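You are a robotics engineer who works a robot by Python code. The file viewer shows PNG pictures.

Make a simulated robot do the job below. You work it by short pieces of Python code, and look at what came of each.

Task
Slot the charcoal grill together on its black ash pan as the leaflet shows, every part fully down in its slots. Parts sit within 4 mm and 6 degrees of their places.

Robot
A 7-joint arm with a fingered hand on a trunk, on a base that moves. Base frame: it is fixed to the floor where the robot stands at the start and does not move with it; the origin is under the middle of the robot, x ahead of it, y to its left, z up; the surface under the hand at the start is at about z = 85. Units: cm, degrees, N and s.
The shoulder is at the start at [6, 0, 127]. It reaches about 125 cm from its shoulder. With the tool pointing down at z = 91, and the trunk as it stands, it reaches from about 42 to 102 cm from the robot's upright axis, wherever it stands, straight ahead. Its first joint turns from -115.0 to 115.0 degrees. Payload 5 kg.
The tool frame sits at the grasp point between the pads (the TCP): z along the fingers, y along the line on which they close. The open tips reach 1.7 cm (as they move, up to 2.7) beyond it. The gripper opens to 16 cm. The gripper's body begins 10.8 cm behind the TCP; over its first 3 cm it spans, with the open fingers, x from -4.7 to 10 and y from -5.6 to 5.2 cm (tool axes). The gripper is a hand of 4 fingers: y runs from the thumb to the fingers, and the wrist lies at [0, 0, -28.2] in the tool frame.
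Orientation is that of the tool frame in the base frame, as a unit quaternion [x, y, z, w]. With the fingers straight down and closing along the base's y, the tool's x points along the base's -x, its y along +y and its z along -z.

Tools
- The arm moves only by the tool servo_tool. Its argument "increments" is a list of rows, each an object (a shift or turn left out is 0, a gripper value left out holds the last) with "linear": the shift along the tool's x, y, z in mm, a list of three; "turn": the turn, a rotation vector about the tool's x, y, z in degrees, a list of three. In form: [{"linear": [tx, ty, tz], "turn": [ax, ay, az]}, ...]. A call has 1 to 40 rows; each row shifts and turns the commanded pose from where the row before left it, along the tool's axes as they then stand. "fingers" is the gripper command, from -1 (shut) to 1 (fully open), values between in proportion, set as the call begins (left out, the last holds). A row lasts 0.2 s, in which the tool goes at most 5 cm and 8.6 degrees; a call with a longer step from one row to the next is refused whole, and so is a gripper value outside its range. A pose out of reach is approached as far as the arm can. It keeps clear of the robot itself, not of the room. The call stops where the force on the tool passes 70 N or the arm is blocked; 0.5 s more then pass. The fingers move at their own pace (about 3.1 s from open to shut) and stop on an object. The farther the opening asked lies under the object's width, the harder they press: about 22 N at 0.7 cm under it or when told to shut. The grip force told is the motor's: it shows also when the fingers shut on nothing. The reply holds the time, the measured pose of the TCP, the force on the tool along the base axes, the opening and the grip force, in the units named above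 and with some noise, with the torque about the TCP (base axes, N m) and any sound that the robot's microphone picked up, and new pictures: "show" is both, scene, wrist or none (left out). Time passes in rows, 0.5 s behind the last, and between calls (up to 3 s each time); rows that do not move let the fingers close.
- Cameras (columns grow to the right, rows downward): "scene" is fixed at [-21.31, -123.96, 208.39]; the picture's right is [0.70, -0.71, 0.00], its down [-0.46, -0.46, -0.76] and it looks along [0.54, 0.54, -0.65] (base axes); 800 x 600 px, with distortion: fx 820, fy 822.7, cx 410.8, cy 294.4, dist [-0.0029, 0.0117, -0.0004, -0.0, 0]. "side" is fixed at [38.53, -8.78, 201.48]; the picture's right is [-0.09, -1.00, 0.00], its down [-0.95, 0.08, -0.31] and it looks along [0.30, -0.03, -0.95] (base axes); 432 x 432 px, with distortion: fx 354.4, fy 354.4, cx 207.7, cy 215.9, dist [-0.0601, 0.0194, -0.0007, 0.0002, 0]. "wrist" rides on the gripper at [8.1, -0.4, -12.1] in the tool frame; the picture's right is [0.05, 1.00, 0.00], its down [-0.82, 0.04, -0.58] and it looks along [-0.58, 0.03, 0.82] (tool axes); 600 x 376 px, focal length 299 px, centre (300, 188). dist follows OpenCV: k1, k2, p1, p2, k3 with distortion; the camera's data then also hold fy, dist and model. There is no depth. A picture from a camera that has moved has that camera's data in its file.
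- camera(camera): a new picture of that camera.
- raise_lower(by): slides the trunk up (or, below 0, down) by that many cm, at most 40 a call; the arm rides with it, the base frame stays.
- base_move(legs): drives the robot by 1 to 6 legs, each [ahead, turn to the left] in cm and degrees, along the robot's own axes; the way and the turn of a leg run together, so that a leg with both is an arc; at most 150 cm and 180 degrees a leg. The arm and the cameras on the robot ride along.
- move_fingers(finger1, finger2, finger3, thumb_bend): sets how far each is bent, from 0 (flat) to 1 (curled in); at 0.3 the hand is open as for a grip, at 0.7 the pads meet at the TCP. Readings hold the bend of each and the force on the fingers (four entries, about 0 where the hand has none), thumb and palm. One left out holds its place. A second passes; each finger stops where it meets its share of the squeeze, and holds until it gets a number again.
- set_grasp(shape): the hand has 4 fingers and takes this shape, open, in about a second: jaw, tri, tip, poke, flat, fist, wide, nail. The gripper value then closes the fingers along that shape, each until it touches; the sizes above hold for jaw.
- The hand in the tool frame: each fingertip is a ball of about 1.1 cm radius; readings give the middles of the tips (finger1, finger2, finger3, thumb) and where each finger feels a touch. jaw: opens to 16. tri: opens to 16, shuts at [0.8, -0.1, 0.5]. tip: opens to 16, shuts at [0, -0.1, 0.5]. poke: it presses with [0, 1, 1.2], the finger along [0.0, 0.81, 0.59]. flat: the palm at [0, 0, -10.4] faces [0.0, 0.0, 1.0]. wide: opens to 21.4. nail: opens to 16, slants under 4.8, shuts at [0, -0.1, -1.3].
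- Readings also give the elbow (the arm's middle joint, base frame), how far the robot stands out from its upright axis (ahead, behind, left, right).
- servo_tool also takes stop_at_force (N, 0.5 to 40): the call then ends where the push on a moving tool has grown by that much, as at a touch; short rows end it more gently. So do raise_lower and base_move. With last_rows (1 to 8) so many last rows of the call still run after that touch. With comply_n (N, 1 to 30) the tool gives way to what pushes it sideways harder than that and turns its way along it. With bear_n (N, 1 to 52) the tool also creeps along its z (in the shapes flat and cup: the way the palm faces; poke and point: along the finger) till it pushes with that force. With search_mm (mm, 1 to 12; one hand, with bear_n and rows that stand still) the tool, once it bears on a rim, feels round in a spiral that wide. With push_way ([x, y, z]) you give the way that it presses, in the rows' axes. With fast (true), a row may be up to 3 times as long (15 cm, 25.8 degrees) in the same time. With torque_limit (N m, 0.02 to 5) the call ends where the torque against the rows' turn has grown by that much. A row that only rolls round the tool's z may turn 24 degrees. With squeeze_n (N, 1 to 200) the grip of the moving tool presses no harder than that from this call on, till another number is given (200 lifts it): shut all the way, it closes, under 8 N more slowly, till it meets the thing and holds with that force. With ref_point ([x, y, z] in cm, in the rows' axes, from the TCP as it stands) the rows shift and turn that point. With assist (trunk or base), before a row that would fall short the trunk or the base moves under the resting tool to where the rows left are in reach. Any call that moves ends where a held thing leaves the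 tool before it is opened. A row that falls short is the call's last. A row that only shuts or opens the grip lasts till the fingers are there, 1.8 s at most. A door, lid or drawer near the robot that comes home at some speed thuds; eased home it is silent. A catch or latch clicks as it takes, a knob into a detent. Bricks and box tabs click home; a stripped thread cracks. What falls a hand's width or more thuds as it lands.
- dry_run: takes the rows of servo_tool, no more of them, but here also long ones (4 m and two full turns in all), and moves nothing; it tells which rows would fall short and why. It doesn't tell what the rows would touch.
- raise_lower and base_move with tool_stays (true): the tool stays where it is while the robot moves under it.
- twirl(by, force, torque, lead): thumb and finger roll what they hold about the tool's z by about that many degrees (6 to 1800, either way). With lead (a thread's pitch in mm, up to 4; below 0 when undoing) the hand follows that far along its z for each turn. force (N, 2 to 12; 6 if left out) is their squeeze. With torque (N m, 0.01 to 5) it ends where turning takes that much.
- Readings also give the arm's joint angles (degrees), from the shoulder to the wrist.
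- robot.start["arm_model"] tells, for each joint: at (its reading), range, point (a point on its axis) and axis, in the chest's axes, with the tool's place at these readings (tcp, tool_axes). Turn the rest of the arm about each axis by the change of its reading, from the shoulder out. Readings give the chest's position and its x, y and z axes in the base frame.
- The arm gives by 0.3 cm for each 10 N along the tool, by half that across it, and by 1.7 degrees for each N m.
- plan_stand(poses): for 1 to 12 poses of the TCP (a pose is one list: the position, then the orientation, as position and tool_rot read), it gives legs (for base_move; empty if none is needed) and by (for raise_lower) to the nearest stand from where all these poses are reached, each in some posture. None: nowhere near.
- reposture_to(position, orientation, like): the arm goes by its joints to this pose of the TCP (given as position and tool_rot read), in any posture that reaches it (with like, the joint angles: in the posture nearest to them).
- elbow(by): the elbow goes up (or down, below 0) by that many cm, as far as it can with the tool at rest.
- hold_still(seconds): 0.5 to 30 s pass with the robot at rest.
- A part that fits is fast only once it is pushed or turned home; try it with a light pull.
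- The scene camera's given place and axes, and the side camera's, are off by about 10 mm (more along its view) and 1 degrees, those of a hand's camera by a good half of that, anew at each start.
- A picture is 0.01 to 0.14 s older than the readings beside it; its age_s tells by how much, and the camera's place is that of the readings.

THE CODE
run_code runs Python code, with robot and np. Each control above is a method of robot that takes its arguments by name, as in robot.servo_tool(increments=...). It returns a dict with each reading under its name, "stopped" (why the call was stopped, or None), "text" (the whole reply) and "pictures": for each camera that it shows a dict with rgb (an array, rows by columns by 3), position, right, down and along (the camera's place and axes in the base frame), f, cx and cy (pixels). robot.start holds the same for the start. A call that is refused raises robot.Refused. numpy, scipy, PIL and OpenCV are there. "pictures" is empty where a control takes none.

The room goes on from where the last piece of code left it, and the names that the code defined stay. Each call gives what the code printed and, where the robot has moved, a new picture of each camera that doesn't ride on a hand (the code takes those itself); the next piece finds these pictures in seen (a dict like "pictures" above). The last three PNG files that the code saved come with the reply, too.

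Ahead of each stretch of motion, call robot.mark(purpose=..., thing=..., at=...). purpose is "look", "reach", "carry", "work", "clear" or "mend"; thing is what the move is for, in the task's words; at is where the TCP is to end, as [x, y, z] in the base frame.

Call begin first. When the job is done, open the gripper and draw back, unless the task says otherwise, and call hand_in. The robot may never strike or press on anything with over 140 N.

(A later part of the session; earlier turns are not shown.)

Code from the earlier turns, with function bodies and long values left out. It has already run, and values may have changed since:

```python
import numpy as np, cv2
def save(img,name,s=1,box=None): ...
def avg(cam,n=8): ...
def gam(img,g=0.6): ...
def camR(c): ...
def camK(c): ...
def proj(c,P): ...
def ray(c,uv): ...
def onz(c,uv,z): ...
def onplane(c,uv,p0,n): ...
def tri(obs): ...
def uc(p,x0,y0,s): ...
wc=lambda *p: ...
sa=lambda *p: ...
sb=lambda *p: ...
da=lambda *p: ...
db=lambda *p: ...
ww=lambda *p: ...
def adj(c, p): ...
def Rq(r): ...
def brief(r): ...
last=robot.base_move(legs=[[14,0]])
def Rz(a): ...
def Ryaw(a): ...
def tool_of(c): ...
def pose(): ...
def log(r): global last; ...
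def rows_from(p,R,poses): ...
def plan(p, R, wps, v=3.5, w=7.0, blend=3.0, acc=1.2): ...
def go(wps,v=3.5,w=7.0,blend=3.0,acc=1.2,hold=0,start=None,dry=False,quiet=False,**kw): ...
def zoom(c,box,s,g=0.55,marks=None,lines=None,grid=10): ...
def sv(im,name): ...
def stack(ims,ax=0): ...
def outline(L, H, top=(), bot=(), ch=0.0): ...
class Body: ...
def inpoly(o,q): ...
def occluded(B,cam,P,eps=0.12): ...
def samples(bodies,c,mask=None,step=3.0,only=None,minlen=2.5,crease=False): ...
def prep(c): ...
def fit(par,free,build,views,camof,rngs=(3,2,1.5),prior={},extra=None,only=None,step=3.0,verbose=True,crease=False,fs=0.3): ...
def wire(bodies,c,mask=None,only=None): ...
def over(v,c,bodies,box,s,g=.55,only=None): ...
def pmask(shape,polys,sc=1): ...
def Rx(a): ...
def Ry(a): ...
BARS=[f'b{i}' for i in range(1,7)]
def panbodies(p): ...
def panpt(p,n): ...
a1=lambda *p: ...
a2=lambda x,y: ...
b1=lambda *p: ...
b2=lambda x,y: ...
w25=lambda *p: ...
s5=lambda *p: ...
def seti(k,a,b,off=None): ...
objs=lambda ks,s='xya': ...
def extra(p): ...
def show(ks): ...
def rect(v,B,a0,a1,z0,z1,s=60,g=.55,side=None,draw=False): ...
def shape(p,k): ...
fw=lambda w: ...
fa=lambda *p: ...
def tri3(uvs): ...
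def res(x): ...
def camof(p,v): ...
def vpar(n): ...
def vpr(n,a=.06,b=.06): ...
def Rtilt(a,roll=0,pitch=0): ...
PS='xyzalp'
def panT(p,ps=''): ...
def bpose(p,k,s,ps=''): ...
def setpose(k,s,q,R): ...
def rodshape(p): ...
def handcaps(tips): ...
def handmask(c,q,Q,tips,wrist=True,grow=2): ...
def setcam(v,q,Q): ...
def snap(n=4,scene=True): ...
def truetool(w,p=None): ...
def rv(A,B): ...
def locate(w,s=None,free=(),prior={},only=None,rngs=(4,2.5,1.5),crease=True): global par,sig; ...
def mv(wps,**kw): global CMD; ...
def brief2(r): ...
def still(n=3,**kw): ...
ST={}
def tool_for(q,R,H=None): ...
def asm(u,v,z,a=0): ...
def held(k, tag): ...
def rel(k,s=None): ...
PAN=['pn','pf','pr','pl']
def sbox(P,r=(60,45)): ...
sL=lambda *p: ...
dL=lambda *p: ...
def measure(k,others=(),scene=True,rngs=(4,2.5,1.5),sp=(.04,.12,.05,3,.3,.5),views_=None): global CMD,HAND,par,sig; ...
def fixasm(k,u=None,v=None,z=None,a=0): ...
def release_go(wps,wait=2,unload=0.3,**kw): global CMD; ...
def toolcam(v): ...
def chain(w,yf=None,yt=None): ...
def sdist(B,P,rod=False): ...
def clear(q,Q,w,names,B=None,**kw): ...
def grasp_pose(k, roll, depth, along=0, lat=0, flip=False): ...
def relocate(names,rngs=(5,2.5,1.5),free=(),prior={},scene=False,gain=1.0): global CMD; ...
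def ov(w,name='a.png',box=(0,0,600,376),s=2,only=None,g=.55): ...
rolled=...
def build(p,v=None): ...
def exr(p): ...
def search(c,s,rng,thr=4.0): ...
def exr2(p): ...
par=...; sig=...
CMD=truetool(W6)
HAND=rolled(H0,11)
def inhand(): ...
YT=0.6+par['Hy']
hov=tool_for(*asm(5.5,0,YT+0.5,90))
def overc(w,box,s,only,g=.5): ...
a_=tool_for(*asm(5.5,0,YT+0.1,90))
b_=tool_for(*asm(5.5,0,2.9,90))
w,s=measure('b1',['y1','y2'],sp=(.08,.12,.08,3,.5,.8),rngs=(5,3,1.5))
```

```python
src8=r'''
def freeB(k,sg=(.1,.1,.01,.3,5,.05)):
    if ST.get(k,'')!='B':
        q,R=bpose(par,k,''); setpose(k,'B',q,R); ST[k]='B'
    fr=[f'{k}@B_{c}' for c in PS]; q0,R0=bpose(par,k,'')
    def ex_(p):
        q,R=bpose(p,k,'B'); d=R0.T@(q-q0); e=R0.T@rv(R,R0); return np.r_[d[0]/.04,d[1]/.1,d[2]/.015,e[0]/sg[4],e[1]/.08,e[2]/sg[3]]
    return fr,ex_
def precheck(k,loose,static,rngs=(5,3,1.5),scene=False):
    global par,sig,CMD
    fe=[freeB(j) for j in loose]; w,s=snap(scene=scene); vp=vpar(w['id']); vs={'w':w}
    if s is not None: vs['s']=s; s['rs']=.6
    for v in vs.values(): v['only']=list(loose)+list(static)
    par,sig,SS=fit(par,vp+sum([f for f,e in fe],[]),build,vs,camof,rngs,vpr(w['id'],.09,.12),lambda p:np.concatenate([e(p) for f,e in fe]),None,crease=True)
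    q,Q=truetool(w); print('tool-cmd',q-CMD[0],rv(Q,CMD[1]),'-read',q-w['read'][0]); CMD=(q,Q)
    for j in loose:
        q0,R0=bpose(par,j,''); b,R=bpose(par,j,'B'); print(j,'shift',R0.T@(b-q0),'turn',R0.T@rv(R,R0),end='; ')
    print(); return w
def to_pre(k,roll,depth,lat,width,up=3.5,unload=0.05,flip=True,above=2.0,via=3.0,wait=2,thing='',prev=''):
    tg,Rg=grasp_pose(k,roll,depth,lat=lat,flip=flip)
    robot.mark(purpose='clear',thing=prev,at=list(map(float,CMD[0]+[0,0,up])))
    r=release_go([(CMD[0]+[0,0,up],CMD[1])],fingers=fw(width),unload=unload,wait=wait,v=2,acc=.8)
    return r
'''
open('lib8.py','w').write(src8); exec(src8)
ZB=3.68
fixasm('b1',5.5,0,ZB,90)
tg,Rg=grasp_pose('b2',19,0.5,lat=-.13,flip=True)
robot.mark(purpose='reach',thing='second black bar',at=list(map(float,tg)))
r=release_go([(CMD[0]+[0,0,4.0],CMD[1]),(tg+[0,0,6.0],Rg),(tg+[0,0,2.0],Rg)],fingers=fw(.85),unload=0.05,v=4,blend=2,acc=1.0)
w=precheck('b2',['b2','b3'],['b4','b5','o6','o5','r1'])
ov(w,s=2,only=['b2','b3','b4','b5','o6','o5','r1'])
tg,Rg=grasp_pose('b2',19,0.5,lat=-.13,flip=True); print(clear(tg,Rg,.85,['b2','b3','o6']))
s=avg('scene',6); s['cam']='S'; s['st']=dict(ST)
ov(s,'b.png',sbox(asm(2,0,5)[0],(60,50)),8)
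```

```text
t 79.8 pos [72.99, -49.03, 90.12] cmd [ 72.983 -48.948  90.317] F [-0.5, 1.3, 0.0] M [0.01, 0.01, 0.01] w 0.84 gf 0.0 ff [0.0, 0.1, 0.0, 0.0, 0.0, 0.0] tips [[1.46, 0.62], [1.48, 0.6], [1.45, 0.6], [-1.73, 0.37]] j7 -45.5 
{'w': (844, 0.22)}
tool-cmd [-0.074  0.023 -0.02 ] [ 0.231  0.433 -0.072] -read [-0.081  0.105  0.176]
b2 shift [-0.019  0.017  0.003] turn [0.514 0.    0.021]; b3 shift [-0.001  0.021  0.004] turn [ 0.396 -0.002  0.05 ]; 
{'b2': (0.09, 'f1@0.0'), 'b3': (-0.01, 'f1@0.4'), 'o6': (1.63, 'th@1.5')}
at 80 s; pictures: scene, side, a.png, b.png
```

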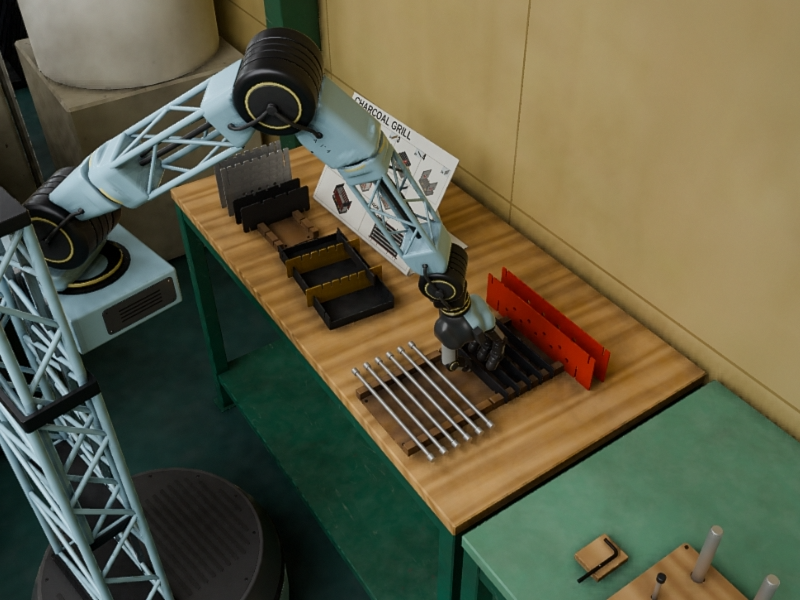

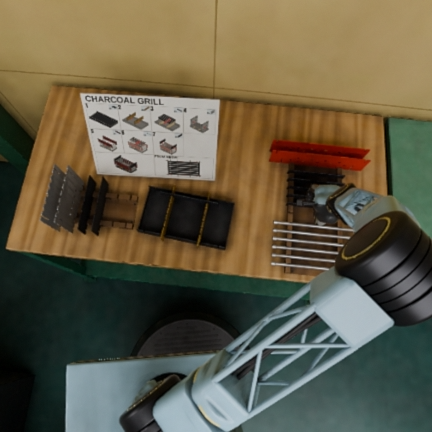

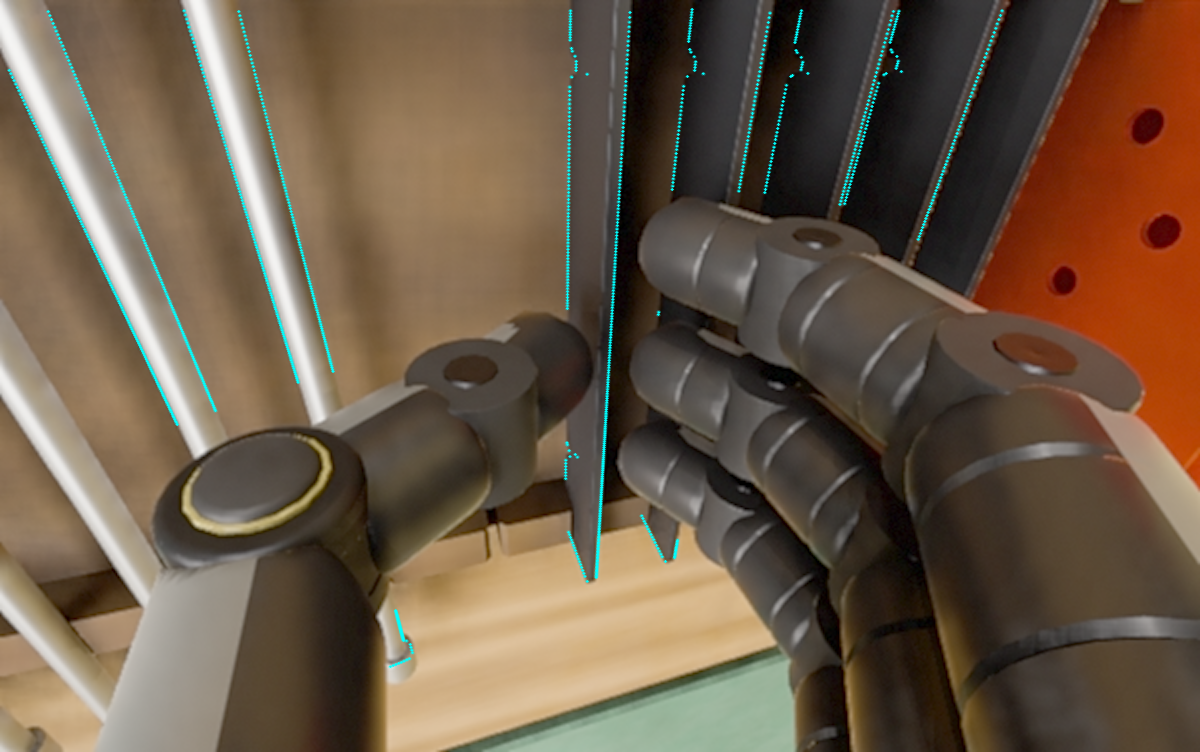

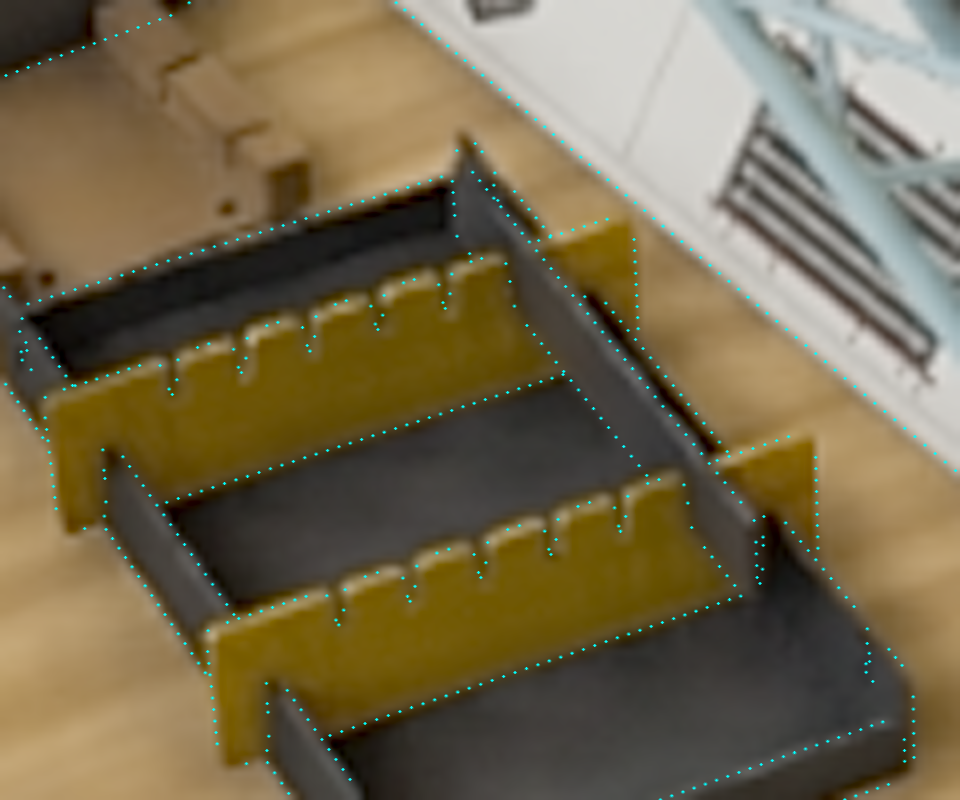

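```python
src9=r'''
def grab(k,tg,Rg,natural):
    global HAND,WG
    r=mv([(tg,Rg)],v=.45,acc=.25,stop_at_force=3)
    if r['stopped']: return False
    WG,_=snap(scene=False); q=(WG['cmd'][0]*2+WG['read'][0]+WG['camread'][0])/4; q=CMD[0]+0.3*(q-CMD[0])
    r=still(1,fingers=-1)
    q0,R0=bpose(par,k,ST.get(k,'')); HAND=rolled((CMD[1].T@(q0-q),CMD[1].T@R0),natural)
    return min(r['finger forces'][:3])>2
def carry_bar(k,u,up=7.2):
    hov=tool_for(*asm(u,0,YT+0.45,90))
    robot.mark(purpose='carry',thing='black bar',at=list(map(float,hov[0]-[0,0,1.4])))
    r=mv([(CMD[0]+[0,0,2.5],CMD[1]),(CMD[0]+[-0.5,2,up],CMD[1]),(hov[0]+[0,-1,2.2],hov[1]),hov],v=4.0,blend=2,acc=.8)
    done=[j for j in BARS if ST.get(j)=='A']
    w,s=measure(k,['y1','y2']+done,sp=(.05,.15,.08,4,.4,.6),rngs=(6,4,2.5,1.5)); print('roll in hand',inhand(),'top in hand',HAND[0]+HAND[1]@[0,0,par['Hb']])
    return w,s
def lowest(k,u,nb,w=0.7,margin=0.03):
    for z in np.arange(ZB,ZB+2.5,0.05):
        q,Q=tool_for(*asm(u,0,z,90))
        if clear(q,Q,w,[nb])[nb][0]>=margin: return z
'''
open('lib9.py','w').write(src9); exec(src9)
if grab('b2',tg,Rg,12.5):
    w,s=carry_bar('b2',3.3)
    print('release height over seat',lowest('b2',3.3,'b1')-ZB,lowest('b2',3.3,'b1',0.0)-ZB)
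    sv(overc(w,(100,0,500,330),3,['b2','b1','y1','y2']),'a.png')
```

```text
t 81.4 pos [73.14, -49.07, 88.11] cmd [ 72.987 -48.969  88.319] F [0.0, 0.7, 0.3] M [0.02, 0.01, 0.02] w 0.84 gf 0.2 ff [0.2, 0.2, 0.0, 0.1, 0.1, 0.1] tips [[1.46, 0.62], [1.48, 0.6], [1.45, 0.6], [-1.73, 0.37]] j7 -45.8 
t 82.3 pos [73.17, -49.07, 88.1] cmd [ 72.987 -48.969  88.319] F [0.6, -0.31, -0.21] M [-0.02, 0.05, 0.02] w 0.0 gf 22.2 ff [3.5, 3.9, 4.5, 0.0, 11.3, 0.1] tips [[0.99, 0.63], [0.98, 0.61], [1.04, 0.56], [-1.19, 0.39]] j7 -45.8 
    touch: [[2.99, 0.13, 0.41], [-0.07, 0.12, 0.4], [-3.0, 0.19, 0.39], [-0.06, -0.16, 0.63]]
t 86.2 pos [75.97, -5.98, 93.5] cmd [75.961 -5.875 93.603] F [0.7, -1.1, -0.5] M [0.01, 0.0, 0.01] w 0.0 gf 22.3 ff [6.3, 6.3, 6.6, 0.0, 19.1, 0.0] tips [[0.99, 0.63], [0.91, 0.56], [0.89, 0.59], [-1.15, 0.33]] j7 -11.2 
    touch: [[2.95, 0.16, 0.37], [-0.06, 0.09, 0.39], [-3.05, 0.07, 0.48], [0.04, -0.26, 0.45]]
{'w': (860, 0.17), 's': (498, 0.13)}
tool [75.95  -5.856 93.405] | -cmd [-0.011  0.019 -0.197] [-0.418 -0.19   0.486] | -read [-0.02   0.124 -0.095] | -cam [ 0.027  0.057 -0.009]
b2 in pan frame [ 3.211 -0.001  5.885] [89.87   0.261 -0.927] (yaw,pitch,lean) sig [0.012 0.036 0.049 0.073 0.129 0.251] | moved in hand [-0.003  0.085  0.048] [-0.623 -0.08  -0.616]
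roll in hand 11.9 top in hand [ 0.005  0.189 -0.379]
release height over seat 1.6999999999999935 1.4499999999999953
at 86 s; pictures: scene, side, a.png
```

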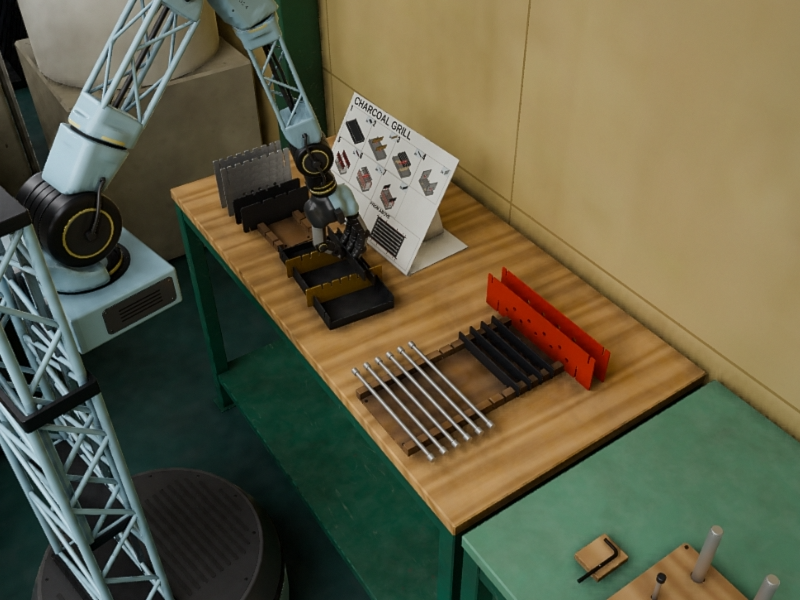

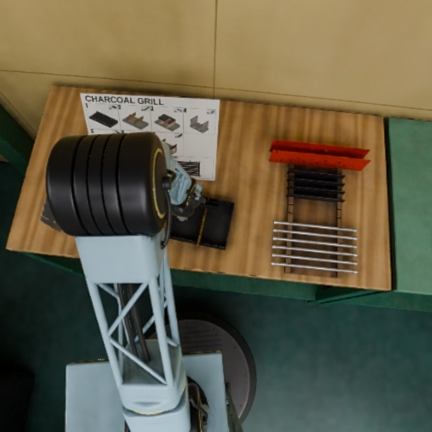

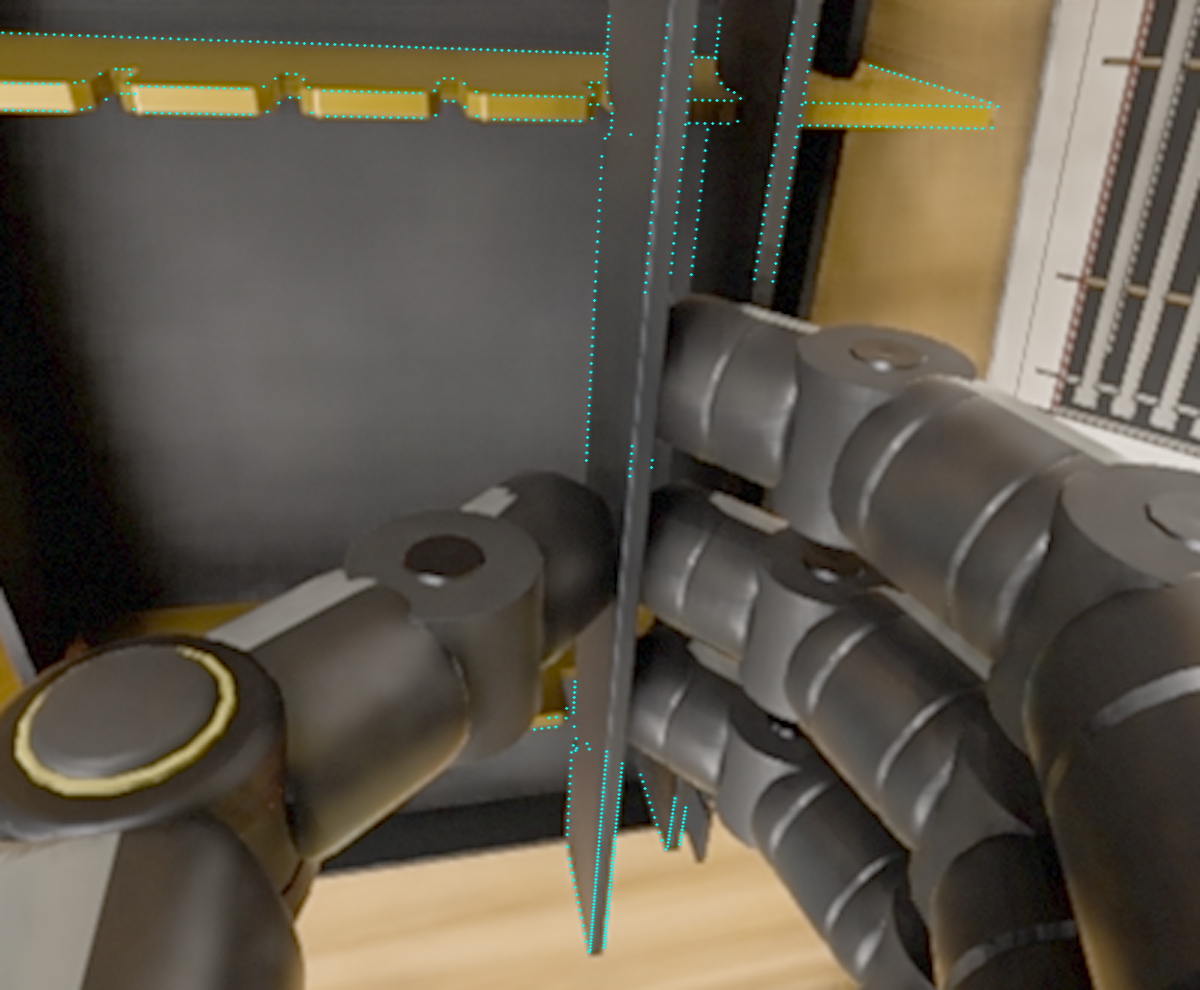

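```python
def barpose(u,z,lean=0):
    q,R=asm(u,0,z,90); R2=R@Rx(lean); root=np.array([0,0,0.5]); return q+R@root-R2@root,R2
print((barpose(0,0,-3)[1]@[0,0,1])@Rz(par['pa']))
LEAN=-3
a_=tool_for(*barpose(3.3,YT-0.2,LEAN)); b_=tool_for(*barpose(3.3,ZB+0.6,LEAN))
for z in np.arange(.8,1.8,.1):
    q,Q=tool_for(*barpose(3.3,ZB+z,LEAN)); print(round(z,1),clear(q,Q,0,['b1'],yf=.93)['b1'][0],clear(q,Q,.5,['b1'])['b1'][0],end=' | ')
print()
r=mv([a_,b_],v=0.2,w=1.5,blend=0.1,acc=.2,stop_at_force=2.5)
w,s=measure('b2',['y1','y2','b1'],sp=(.05,.1,.05,3,.4,.6))
print('over seat',rel('b2')[0][2]-ZB,clear(*CMD,0,['b1'],yf=.93))
sv(overc(w,(100,0,500,330),3,['b2','b1','y1','y2']),'a.png')
```

```text
[-0.052  0.     0.999]
0.8 -0.11 -0.37 | 0.9 -0.05 -0.32 | 1.0 0.0 -0.26 | 1.1 0.06 -0.21 | 1.2 0.12 -0.15 | 1.3 0.18 -0.09 | 1.4 0.23 -0.02 | 1.5 0.29 0.05 | 1.6 0.35 0.13 | 1.7 0.41 0.21 | 
t 88.4 pos [75.97, -5.96, 92.2] cmd [75.978 -5.826 92.23 ] F [-0.3, 0.5, -0.8] M [-0.01, 0.03, 0.03] w 0.0 gf 21.7 ff [6.1, 6.4, 7.2, 0.1, 20.0, 0.1] tips [[0.88, 0.65], [0.91, 0.56], [0.89, 0.59], [-1.15, 0.33]] j7 -11.3 STOP stopped in row 9: the force on the tool changed by as much as was asked; the commanded pose now lies on the row's line, as far along as the tool got
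    touch: [[3.06, 0.02, 0.39], [0.04, 0.1, 0.39], [-3.02, 0.11, 0.52], [0.0, -0.21, 0.44]]
{'w': (859, 0.18), 's': (492, 0.14)}
tool [75.94  -5.825 92.2  ] | -cmd [-0.038  0.001 -0.03 ] [-0.247 -0.348  0.034] | -read [-0.03   0.135  0.   ] | -cam [-0.047 -0.133 -0.061]
b2 in pan frame [3.305 0.028 4.71 ] [89.851 -0.146 -3.874] (yaw,pitch,lean) sig [0.013 0.038 0.039 0.078 0.124 0.232] | moved in hand [-0.01  -0.01   0.021] [-0.543 -0.137  0.22 ]
over seat 1.03034300946485 {'b1': (0.06, 'f3@0.2')}
at 88 s; pictures: scene, side, a.png
```

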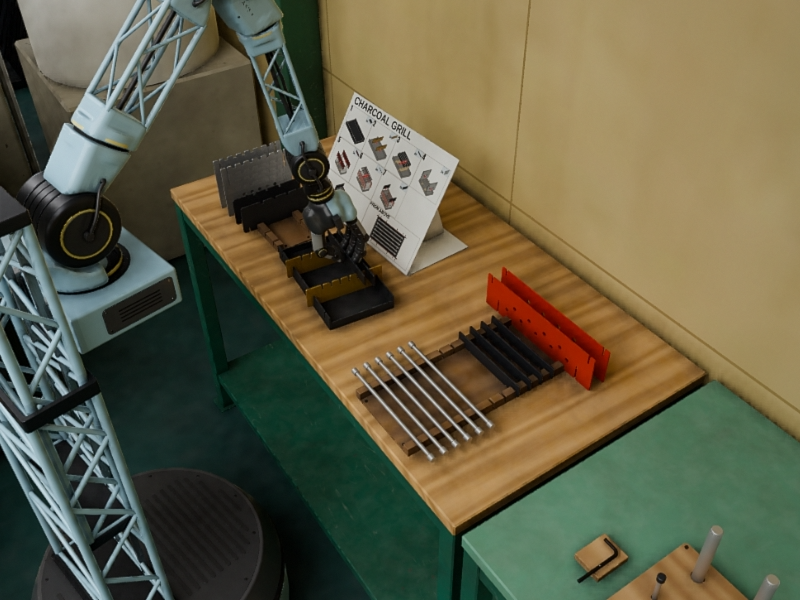

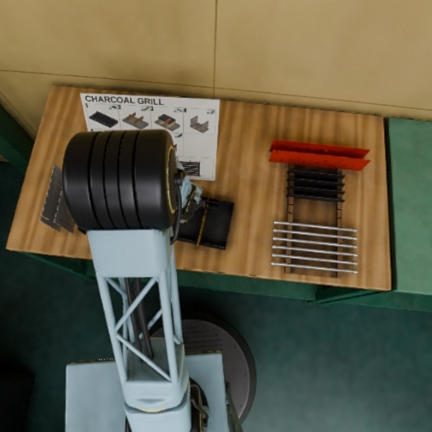

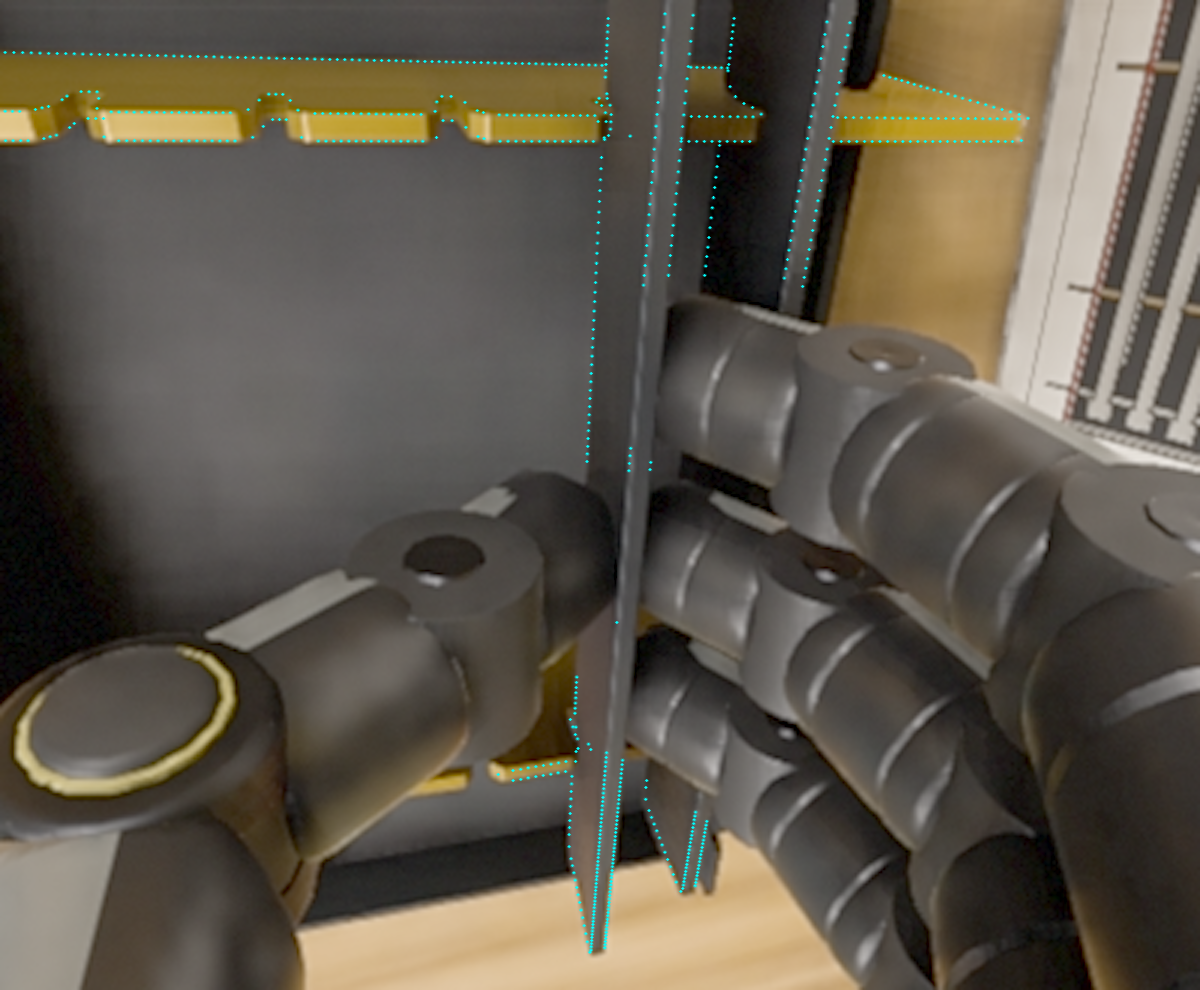

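```python
def seatcheck(k,u,others,scene=True):
    global par,sig,CMD
    ST[k]='A'; fr=setpose(k,'A',[u,0,ZB],Rz(90)); w,s=snap(scene=scene); vp=vpar(w['id']); vs={'w':w}
    if s is not None: vs['s']=s; s['rs']=.6
    for v in vs.values(): v['only']=PAN+['y1','y2','F',k]+others
    pr_={n:(par[n],sg) for n,sg in zip(fr,(.05,.1,.3,.3,3,2))}
    par,sig,SS=fit(par,vp+fr,build,vs,camof,(5,3,1.5),{**vpr(w['id'],.09,.12),**pr_},None,None,crease=True)
    q,Q=truetool(w); print('tool-cmd',q-CMD[0],rv(Q,CMD[1]),'|',k,*rel(k),'sig z',round(sig[fr[2]],3)); return w,s
robot.mark(purpose='clear',thing='second black bar',at=list(map(float,CMD[0]+[0,0,.17])))
r=mv([(CMD[0]+[0,0,0.17],CMD[1])],hold=3,fingers=fw(0.55))
w,s=seatcheck('b2',3.3,['b1'])
sv(overc(w,(100,0,500,330),3,['b2','b1','y1','y2']),'a.png'); ov(s,'b.png',sbox(asm(2,0,5)[0],(60,50)),8)
```

```text
t 89.5 pos [76.0, -5.83, 92.36] cmd [75.94  -5.825 92.37 ] F [-1.53, 0.44, -0.4] M [0.01, 0.01, 0.0] w 0.55 gf 0.2 ff [0.5, 0.4, 0.7, 0.1, 0.1, 0.1] tips [[1.17, 0.67], [1.02, 0.63], [1.12, 0.61], [-1.38, 0.34]] j7 -11.2 
    touch: [[2.95, 2.12, 1.13], [0.05, 1.97, 1.24], [-2.99, 1.68, 1.09], -]
{'w': (875, 0.18), 's': (490, 0.13)}
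tool-cmd [-0.016 -0.017 -0.052] [-0.058 -0.044 -0.011] | b2 [ 3.235 -0.029  3.853] [90.121 -0.162 -2.297] sig z 0.083
at 90 s; pictures: scene, side, a.png, b.png
```

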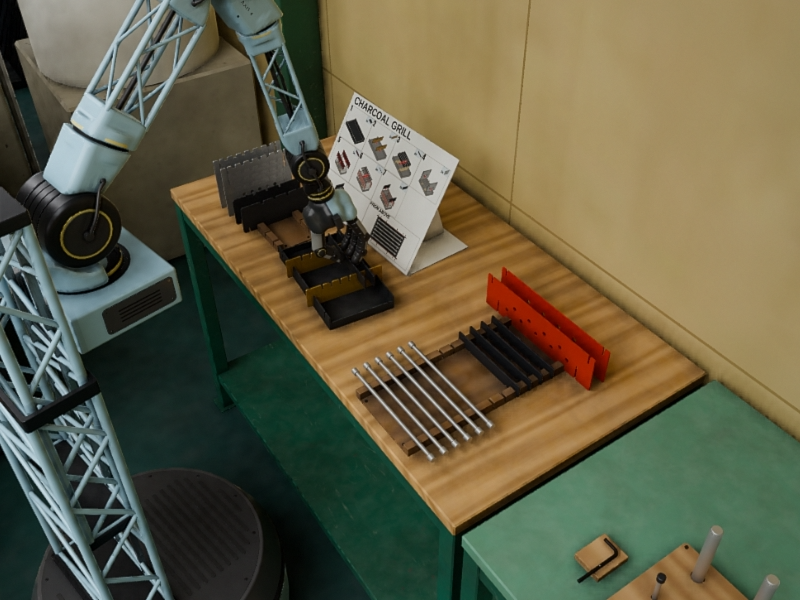

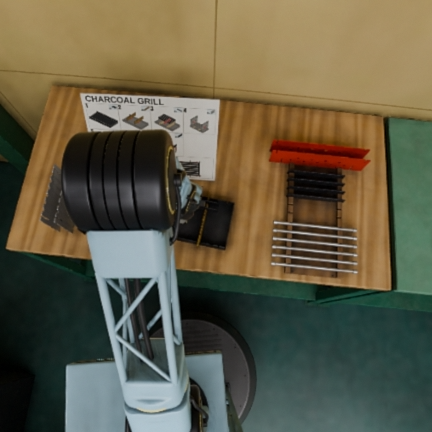

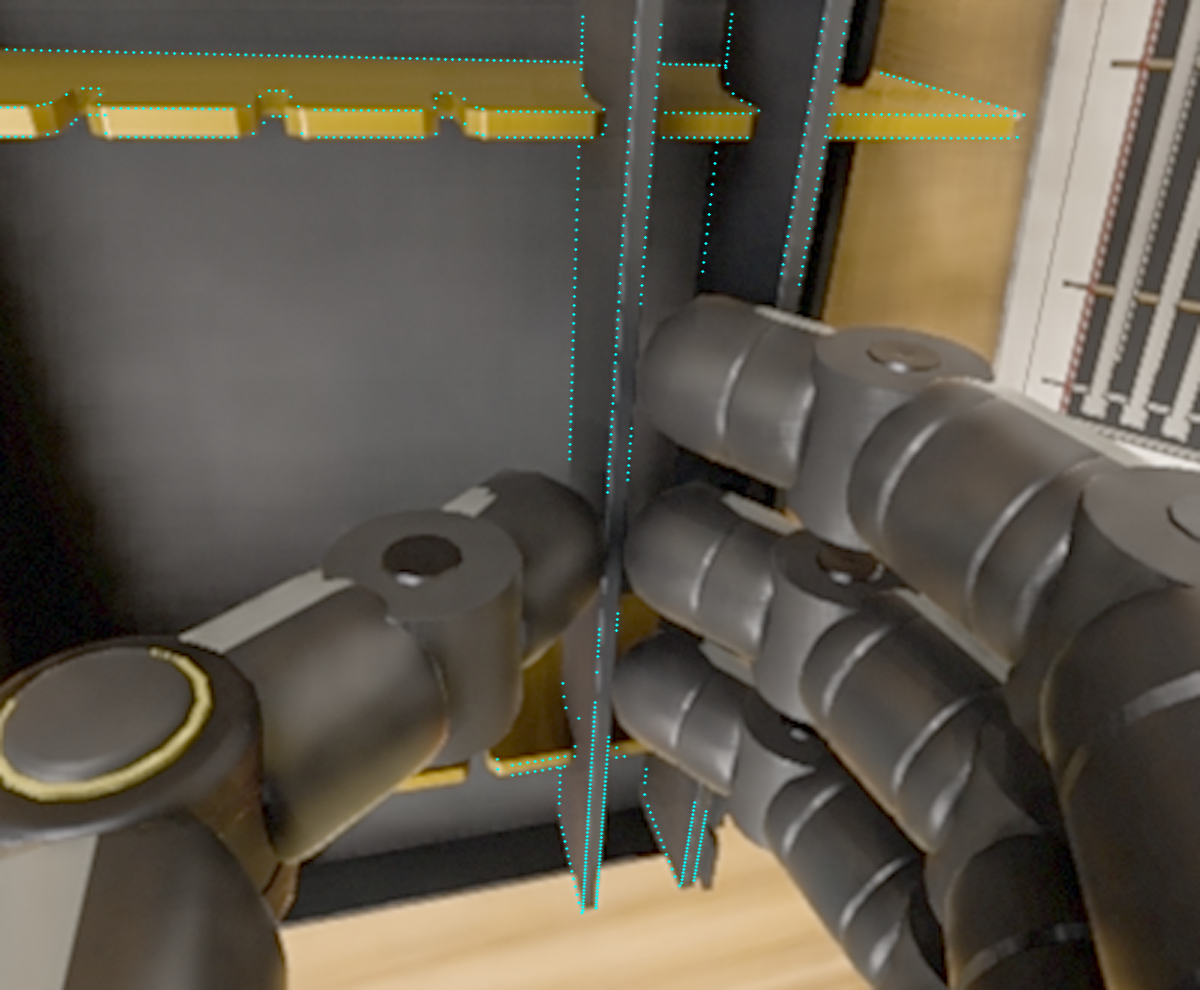

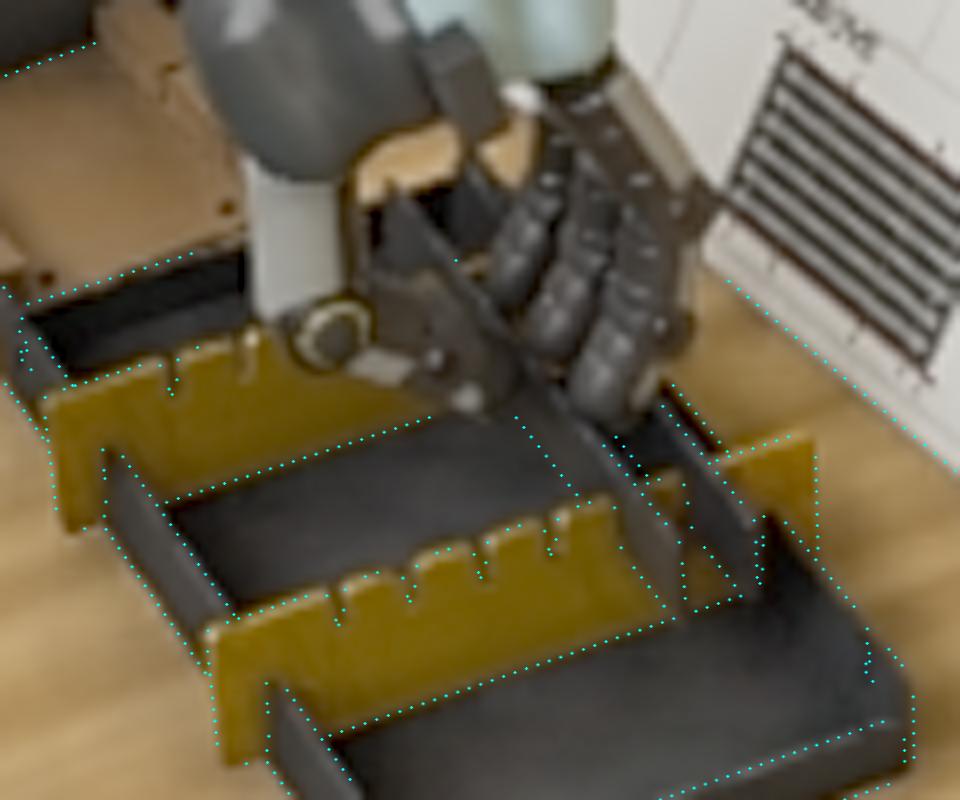

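```python
src10=r'''
def asmcheck(ks,sg=(.05,.05,.3,.2,3,1.5),side=False,n=10):
    global par,sig
    s=avg('scene',n); s['cam']='S'; s['st']=dict(ST); s['state']='x'; s['mask']=handmask(camof(par,s),CMD[0],CMD[1],last['fingertips'],False,1); s['only']=ks
    old=dict(par); fr=[f'{k}@A_{c}' for k in ks for c in PS]
    p2,sig,SS=fit(par,fr,build,{'s':s},camof,(2,1.5,1.2),{n:(None,g) for n,g in zip(fr,sg*len(ks))},None,None,step=2,verbose=False)
    for k in ks: print(k,'u v z',np.array([p2[f'{k}@A_{c}'] for c in 'xyz']),'yaw lean pitch',np.round([p2[f'{k}@A_{c}'] for c in 'alp'],1),'sz',round(sig[f'{k}@A_z'],2))
    return s
def fetch_bar(i,roll=19,depth=0.45):
    k=f'b{i}'; loose=[k]+([f'b{i+1}'] if i<6 else []); static=[f'b{j}' for j in range(i+2,7)]+['o6','o5','r1','r2']
    tg,Rg=grasp_pose(k,roll,depth,lat=-.13,flip=True)
    robot.mark(purpose='reach',thing='black bar',at=list(map(float,tg)))
    r=release_go([(CMD[0]+[-.1,0,4.0],CMD[1]),(tg+[-1.5,0,7.0],Rg),(tg+[0,0,2.0],Rg)],fingers=fw(.85),unload=0.0,wait=0,v=4,blend=2,acc=.8)
    w=precheck(k,loose,static); ov(w,'c.png',s=1.6,only=loose+static)
    s=asmcheck([j for j in BARS if ST.get(j)=='A']); sv(zoom(s,sbox(asm(1,0,5)[0],(55,45)),8),'b.png')
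    tg,Rg=grasp_pose(k,roll,depth,lat=-.13,flip=True); cl=clear(tg,Rg,.85,loose+['r1']); print(cl)
    if min(v[0] for v in cl.values())<-0.15: print('TOO TIGHT'); return
    if grab(k,tg,Rg,12.5):
        w,s=carry_bar(k,5.5-2.2*(i-1)); sv(overc(w,(100,0,500,330),2.6,[j for j in BARS if ST.get(j,'B')[0] in 'AH']+['y1','y2']),'a.png')
def drop_bar(i):
    k=f'b{i}'; nb=f'b{i-1}'; u=5.5-2.2*(i-1)
    for z in np.arange(.5,1.8,.02):
        b_=tool_for(*barpose(u,ZB+z,LEAN))
        if clear(*b_,0,[nb],yf=.93)[nb][0]>=0.13: break
    print('release over seat',round(z,2))
    r=mv([tool_for(*barpose(u,YT-0.2,LEAN)),b_],v=0.3,w=1.5,blend=0.1,acc=.25,stop_at_force=2.5)
    if r['stopped']: return False
    robot.mark(purpose='clear',thing='black bar',at=list(map(float,CMD[0]+[0,0,4])))
    r=still(3,fingers=fw(0.55))
    w,s=seatcheck(k,u,[j for j in BARS[:i-1]]); q,e=rel(k); fixasm(k,u,0,ZB,90)
    sv(overc(w,(100,0,500,330),2.2,BARS[:i]+['y1','y2']),'d.png')
    return q[2]<ZB+0.3 and max(r['finger forces'])<2
'''
open('lib10.py','w').write(src10); exec(src10)
fixasm('b2',3.3,0,ZB,90)
fetch_bar(3)
```

```text
t 93.6 pos [75.85, -49.82, 89.89] cmd [ 75.907 -49.536  90.371] F [0.1, 0.1, -0.4] M [-0.02, 0.0, -0.02] w 0.84 gf 0.1 ff [0.1, 0.1, 0.1, 0.1, 0.1, 0.0] tips [[1.42, 0.72], [1.43, 0.77], [1.52, 0.62], [-1.65, 0.41]] j7 -40.3 
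{'w': (748, 0.17)}
tool-cmd [-0.091 -0.009 -0.3  ] [ 0.345  0.477 -0.015] -read [-0.034  0.275  0.181]
b3 shift [-0.004  0.007  0.001] turn [0.357 0.001 0.048]; b4 shift [-0.009  0.006  0.006] turn [0.222 0.003 0.051]; 
b1 u v z [5.452 0.01  3.247] yaw lean pitch [90.   7.   0.3] sz 0.09
b2 u v z [3.266 0.019 3.877] yaw lean pitch [90.   0.8  0.1] sz 0.12
{'b3': (0.09, 'f1@0.0'), 'b4': (0.02, 'f1@0.4'), 'r1': (8.8, 'f3@2.0')}
t 95.0 pos [76.18, -49.66, 88.28] cmd [ 75.918 -49.541  88.367] F [0.3, 0.1, -0.5] M [-0.02, 0.0, -0.01] w 0.84 gf 0.1 ff [0.0, 0.2, 0.0, 0.0, 0.0, 0.0] tips [[1.42, 0.72], [1.43, 0.77], [1.52, 0.62], [-1.65, 0.41]] j7 -40.5 
t 96.0 pos [76.04, -49.77, 88.27] cmd [ 75.918 -49.541  88.367] F [0.09, 0.08, 0.25] M [0.01, 0.01, -0.02] w 0.01 gf 22.2 ff [4.9, 4.9, 3.8, 0.1, 13.7, 0.0] tips [[0.85, 0.63], [0.97, 0.64], [0.98, 0.56], [-1.15, 0.42]] j7 -40.5 
    touch: [[3.1, 0.05, 0.47], [0.06, 0.13, 0.39], [-3.04, 0.13, 0.39], [-0.08, -0.35, 0.67]]
t 99.8 pos [73.93, -5.29, 93.62] cmd [73.876 -5.248 93.67 ] F [0.0, 0.1, -0.9] M [0.02, 0.0, 0.0] w 0.01 gf 21.8 ff [6.7, 7.1, 6.2, 0.0, 20.0, 0.0] tips [[0.81, 0.58], [0.97, 0.64], [0.9, 0.59], [-1.15, 0.42]] j7 -7.6 
    touch: [[2.92, 0.09, 0.48], [-0.06, 0.04, 0.56], [-3.05, 0.26, 0.35], [-0.03, -0.25, 0.42]]
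{'w': (936, 0.2), 's': (516, 0.14)}
tool [74.021 -5.285 93.601] | -cmd [ 0.145 -0.037 -0.069] [-0.119  0.14   0.226] | -read [ 0.091  0.005 -0.019] | -cam [-0.027 -0.047 -0.025]
b3 in pan frame [1.168 0.001 5.963] [91.017  0.222 -1.191] (yaw,pitch,lean) sig [0.013 0.041 0.05  0.07  0.122 0.271] | moved in hand [ 0.003  0.077 -0.001] [-1.294  0.06   0.791]
roll in hand 11.2 top in hand [ 0.011  0.116 -0.275]
at 100 s; pictures: scene, side, c.png, b.png, a.png
```

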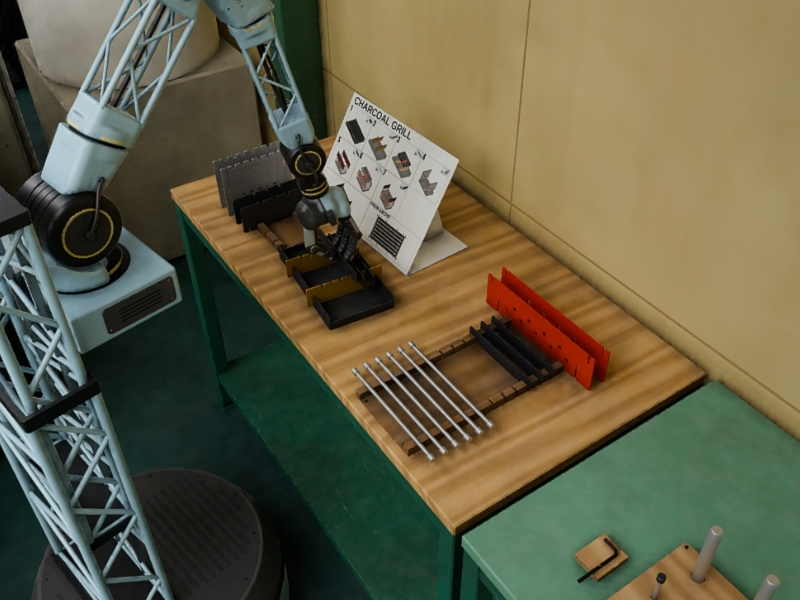

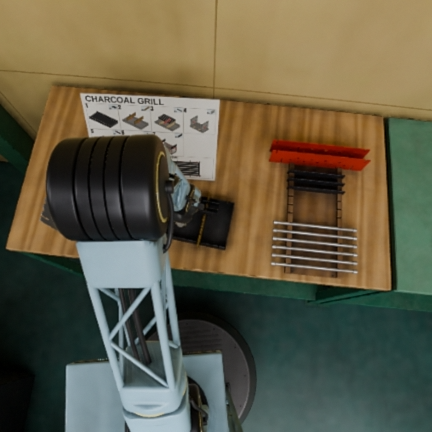

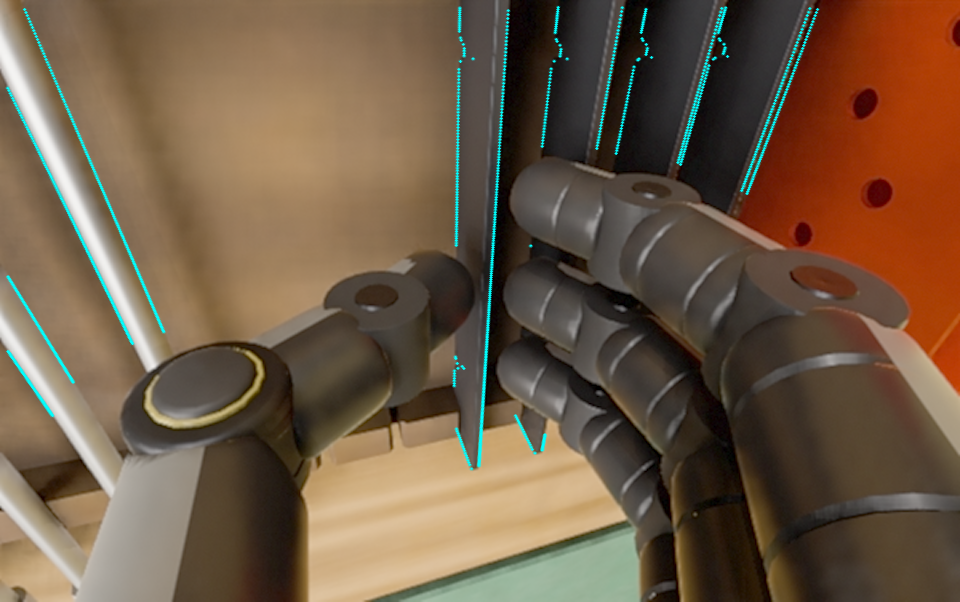

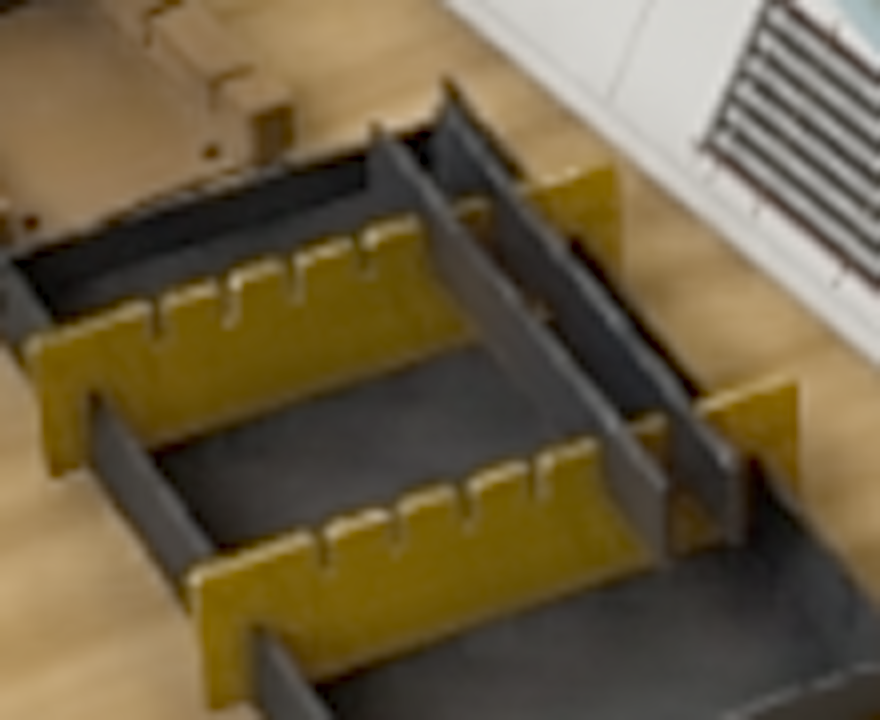

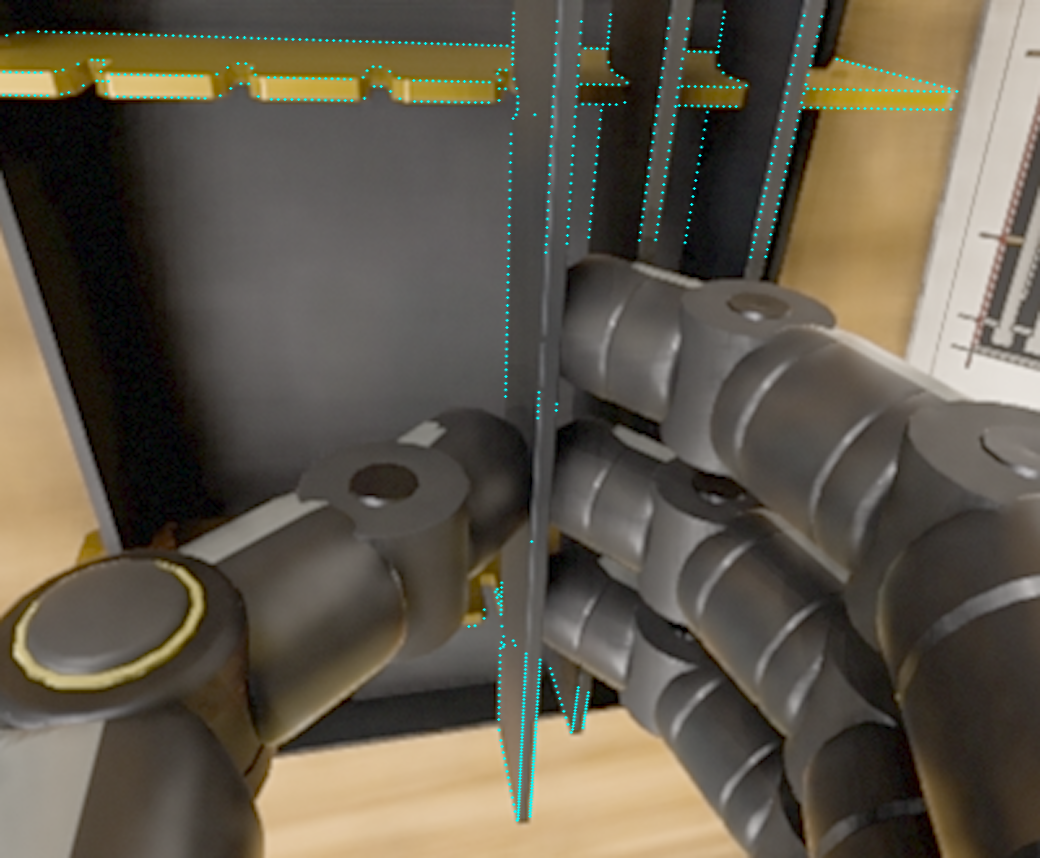

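```python
asmcheck0=asmcheck
def asmcheck(ks,**kw):
    s=avg('scene',8); s['cam']='S'; s['st']=dict(ST); return s
if drop_bar(3): fetch_bar(4)
```

```text
release over seat 1.18
t 101.4 pos [73.97, -5.41, 92.56] cmd [73.9   -5.259 92.494] F [0.0, 0.9, -2.4] M [-0.01, -0.03, 0.01] w 0.01 gf 21.8 ff [6.8, 7.0, 6.3, 0.1, 20.4, 0.1] tips [[0.81, 0.58], [0.97, 0.64], [0.9, 0.59], [-1.15, 0.42]] j7 -7.0 
    touch: [[3.01, 0.04, 0.52], [0.02, 0.07, 0.56], [-2.97, 0.21, 0.43], [0.03, -0.17, 0.58]]
t 103.6 pos [73.93, -5.4, 92.55] cmd [73.9   -5.259 92.494] F [-0.46, 0.11, -0.18] M [0.01, -0.01, 0.02] w 0.69 gf 0.0 ff [0.8, 0.8, 0.0, 0.1, 0.0, 0.0] tips [[1.11, 0.49], [1.17, 0.6], [1.29, 0.53], [-1.53, 0.41]] j7 -7.0 
    touch: [[2.94, 1.97, 1.39], [0.02, 1.96, 1.24], -, -]
{'w': (993, 0.2), 's': (510, 0.13)}
tool-cmd [-0.085 -0.002  0.04 ] [ 0.055 -0.565 -0.077] | b3 [ 1.053 -0.004  3.885] [90.134 -0.177 -1.053] sig z 0.089
t 107.7 pos [78.71, -50.26, 90.36] cmd [ 78.842 -50.111  90.372] F [-0.3, -0.6, 0.4] M [0.03, 0.0, 0.02] w 0.79 gf 0.0 ff [0.1, 0.0, 0.0, 0.1, 0.0, 0.1] tips [[1.55, 0.69], [1.45, 0.55], [1.54, 0.6], [-1.74, 0.39]] j7 -40.9 
{'w': (588, 0.19)}
tool-cmd [-0.16  -0.017  0.035] [-0.059  0.033 -0.104] -read [-0.028  0.132  0.047]
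b4 shift [-0.007 -0.034  0.003] turn [0.603 0.    0.078]; b5 shift [-0.005 -0.023  0.005] turn [0.522 0.005 0.123]; 
{'b4': (0.09, 'f1@0.0'), 'b5': (0.01, 'f1@0.4'), 'r1': (5.76, 'f3@2.0')}
t 109.3 pos [78.94, -50.16, 88.23] cmd [ 78.901 -50.121  88.369] F [0.5, -0.4, -0.6] M [0.02, -0.01, -0.02] w 0.79 gf 0.1 ff [0.0, 0.1, 0.1, 0.0, 0.1, 0.0] tips [[1.55, 0.69], [1.45, 0.55], [1.54, 0.6], [-1.74, 0.39]] j7 -41.0 
t 110.9 pos [78.93, -50.23, 88.38] cmd [ 78.901 -50.121  88.369] F [-0.3, 0.12, 0.02] M [-0.05, 0.0, 0.0] w 0.0 gf 22.6 ff [6.5, 5.7, 5.7, 0.1, 19.1, 0.0] tips [[0.97, 0.56], [1.02, 0.57], [1.01, 0.56], [-1.11, 0.38]] j7 -40.9 
    touch: [[3.01, 0.16, 0.42], [-0.05, 0.22, 0.37], [-3.1, 0.26, 0.35], [-0.05, -0.13, 0.67]]
t 115.7 pos [71.8, -4.74, 93.65] cmd [71.74  -4.602 93.664] F [-0.1, 1.0, -1.6] M [-0.01, 0.03, 0.0] w 0.0 gf 22.2 ff [6.3, 5.5, 6.1, 0.0, 17.9, 0.1] tips [[0.97, 0.56], [1.02, 0.57], [1.01, 0.56], [-1.11, 0.38]] j7 -7.4 
    touch: [[2.99, 0.1, 0.46], [-0.03, 0.27, 0.52], [-2.99, 0.25, 0.33], [0.06, -0.2, 0.66]]
{'w': (919, 0.19), 's': (528, 0.13)}
tool [71.741 -4.692 93.709] | -cmd [ 0.001 -0.09   0.046] [ 0.136 -0.229 -0.175] | -read [-0.059  0.048  0.059] | -cam [0.055 0.037 0.036]
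b4 in pan frame [-1.106 -0.088  6.154] [90.339  0.463 -1.539] (yaw,pitch,lean) sig [0.011 0.036 0.05  0.071 0.123 0.263] | moved in hand [-0.011  0.04   0.074] [-1.36   0.651  0.524]
roll in hand 11.1 top in hand [ 0.02   0.196 -0.34 ]
at 116 s; pictures: scene, side, c.png, b.png, a.png
```

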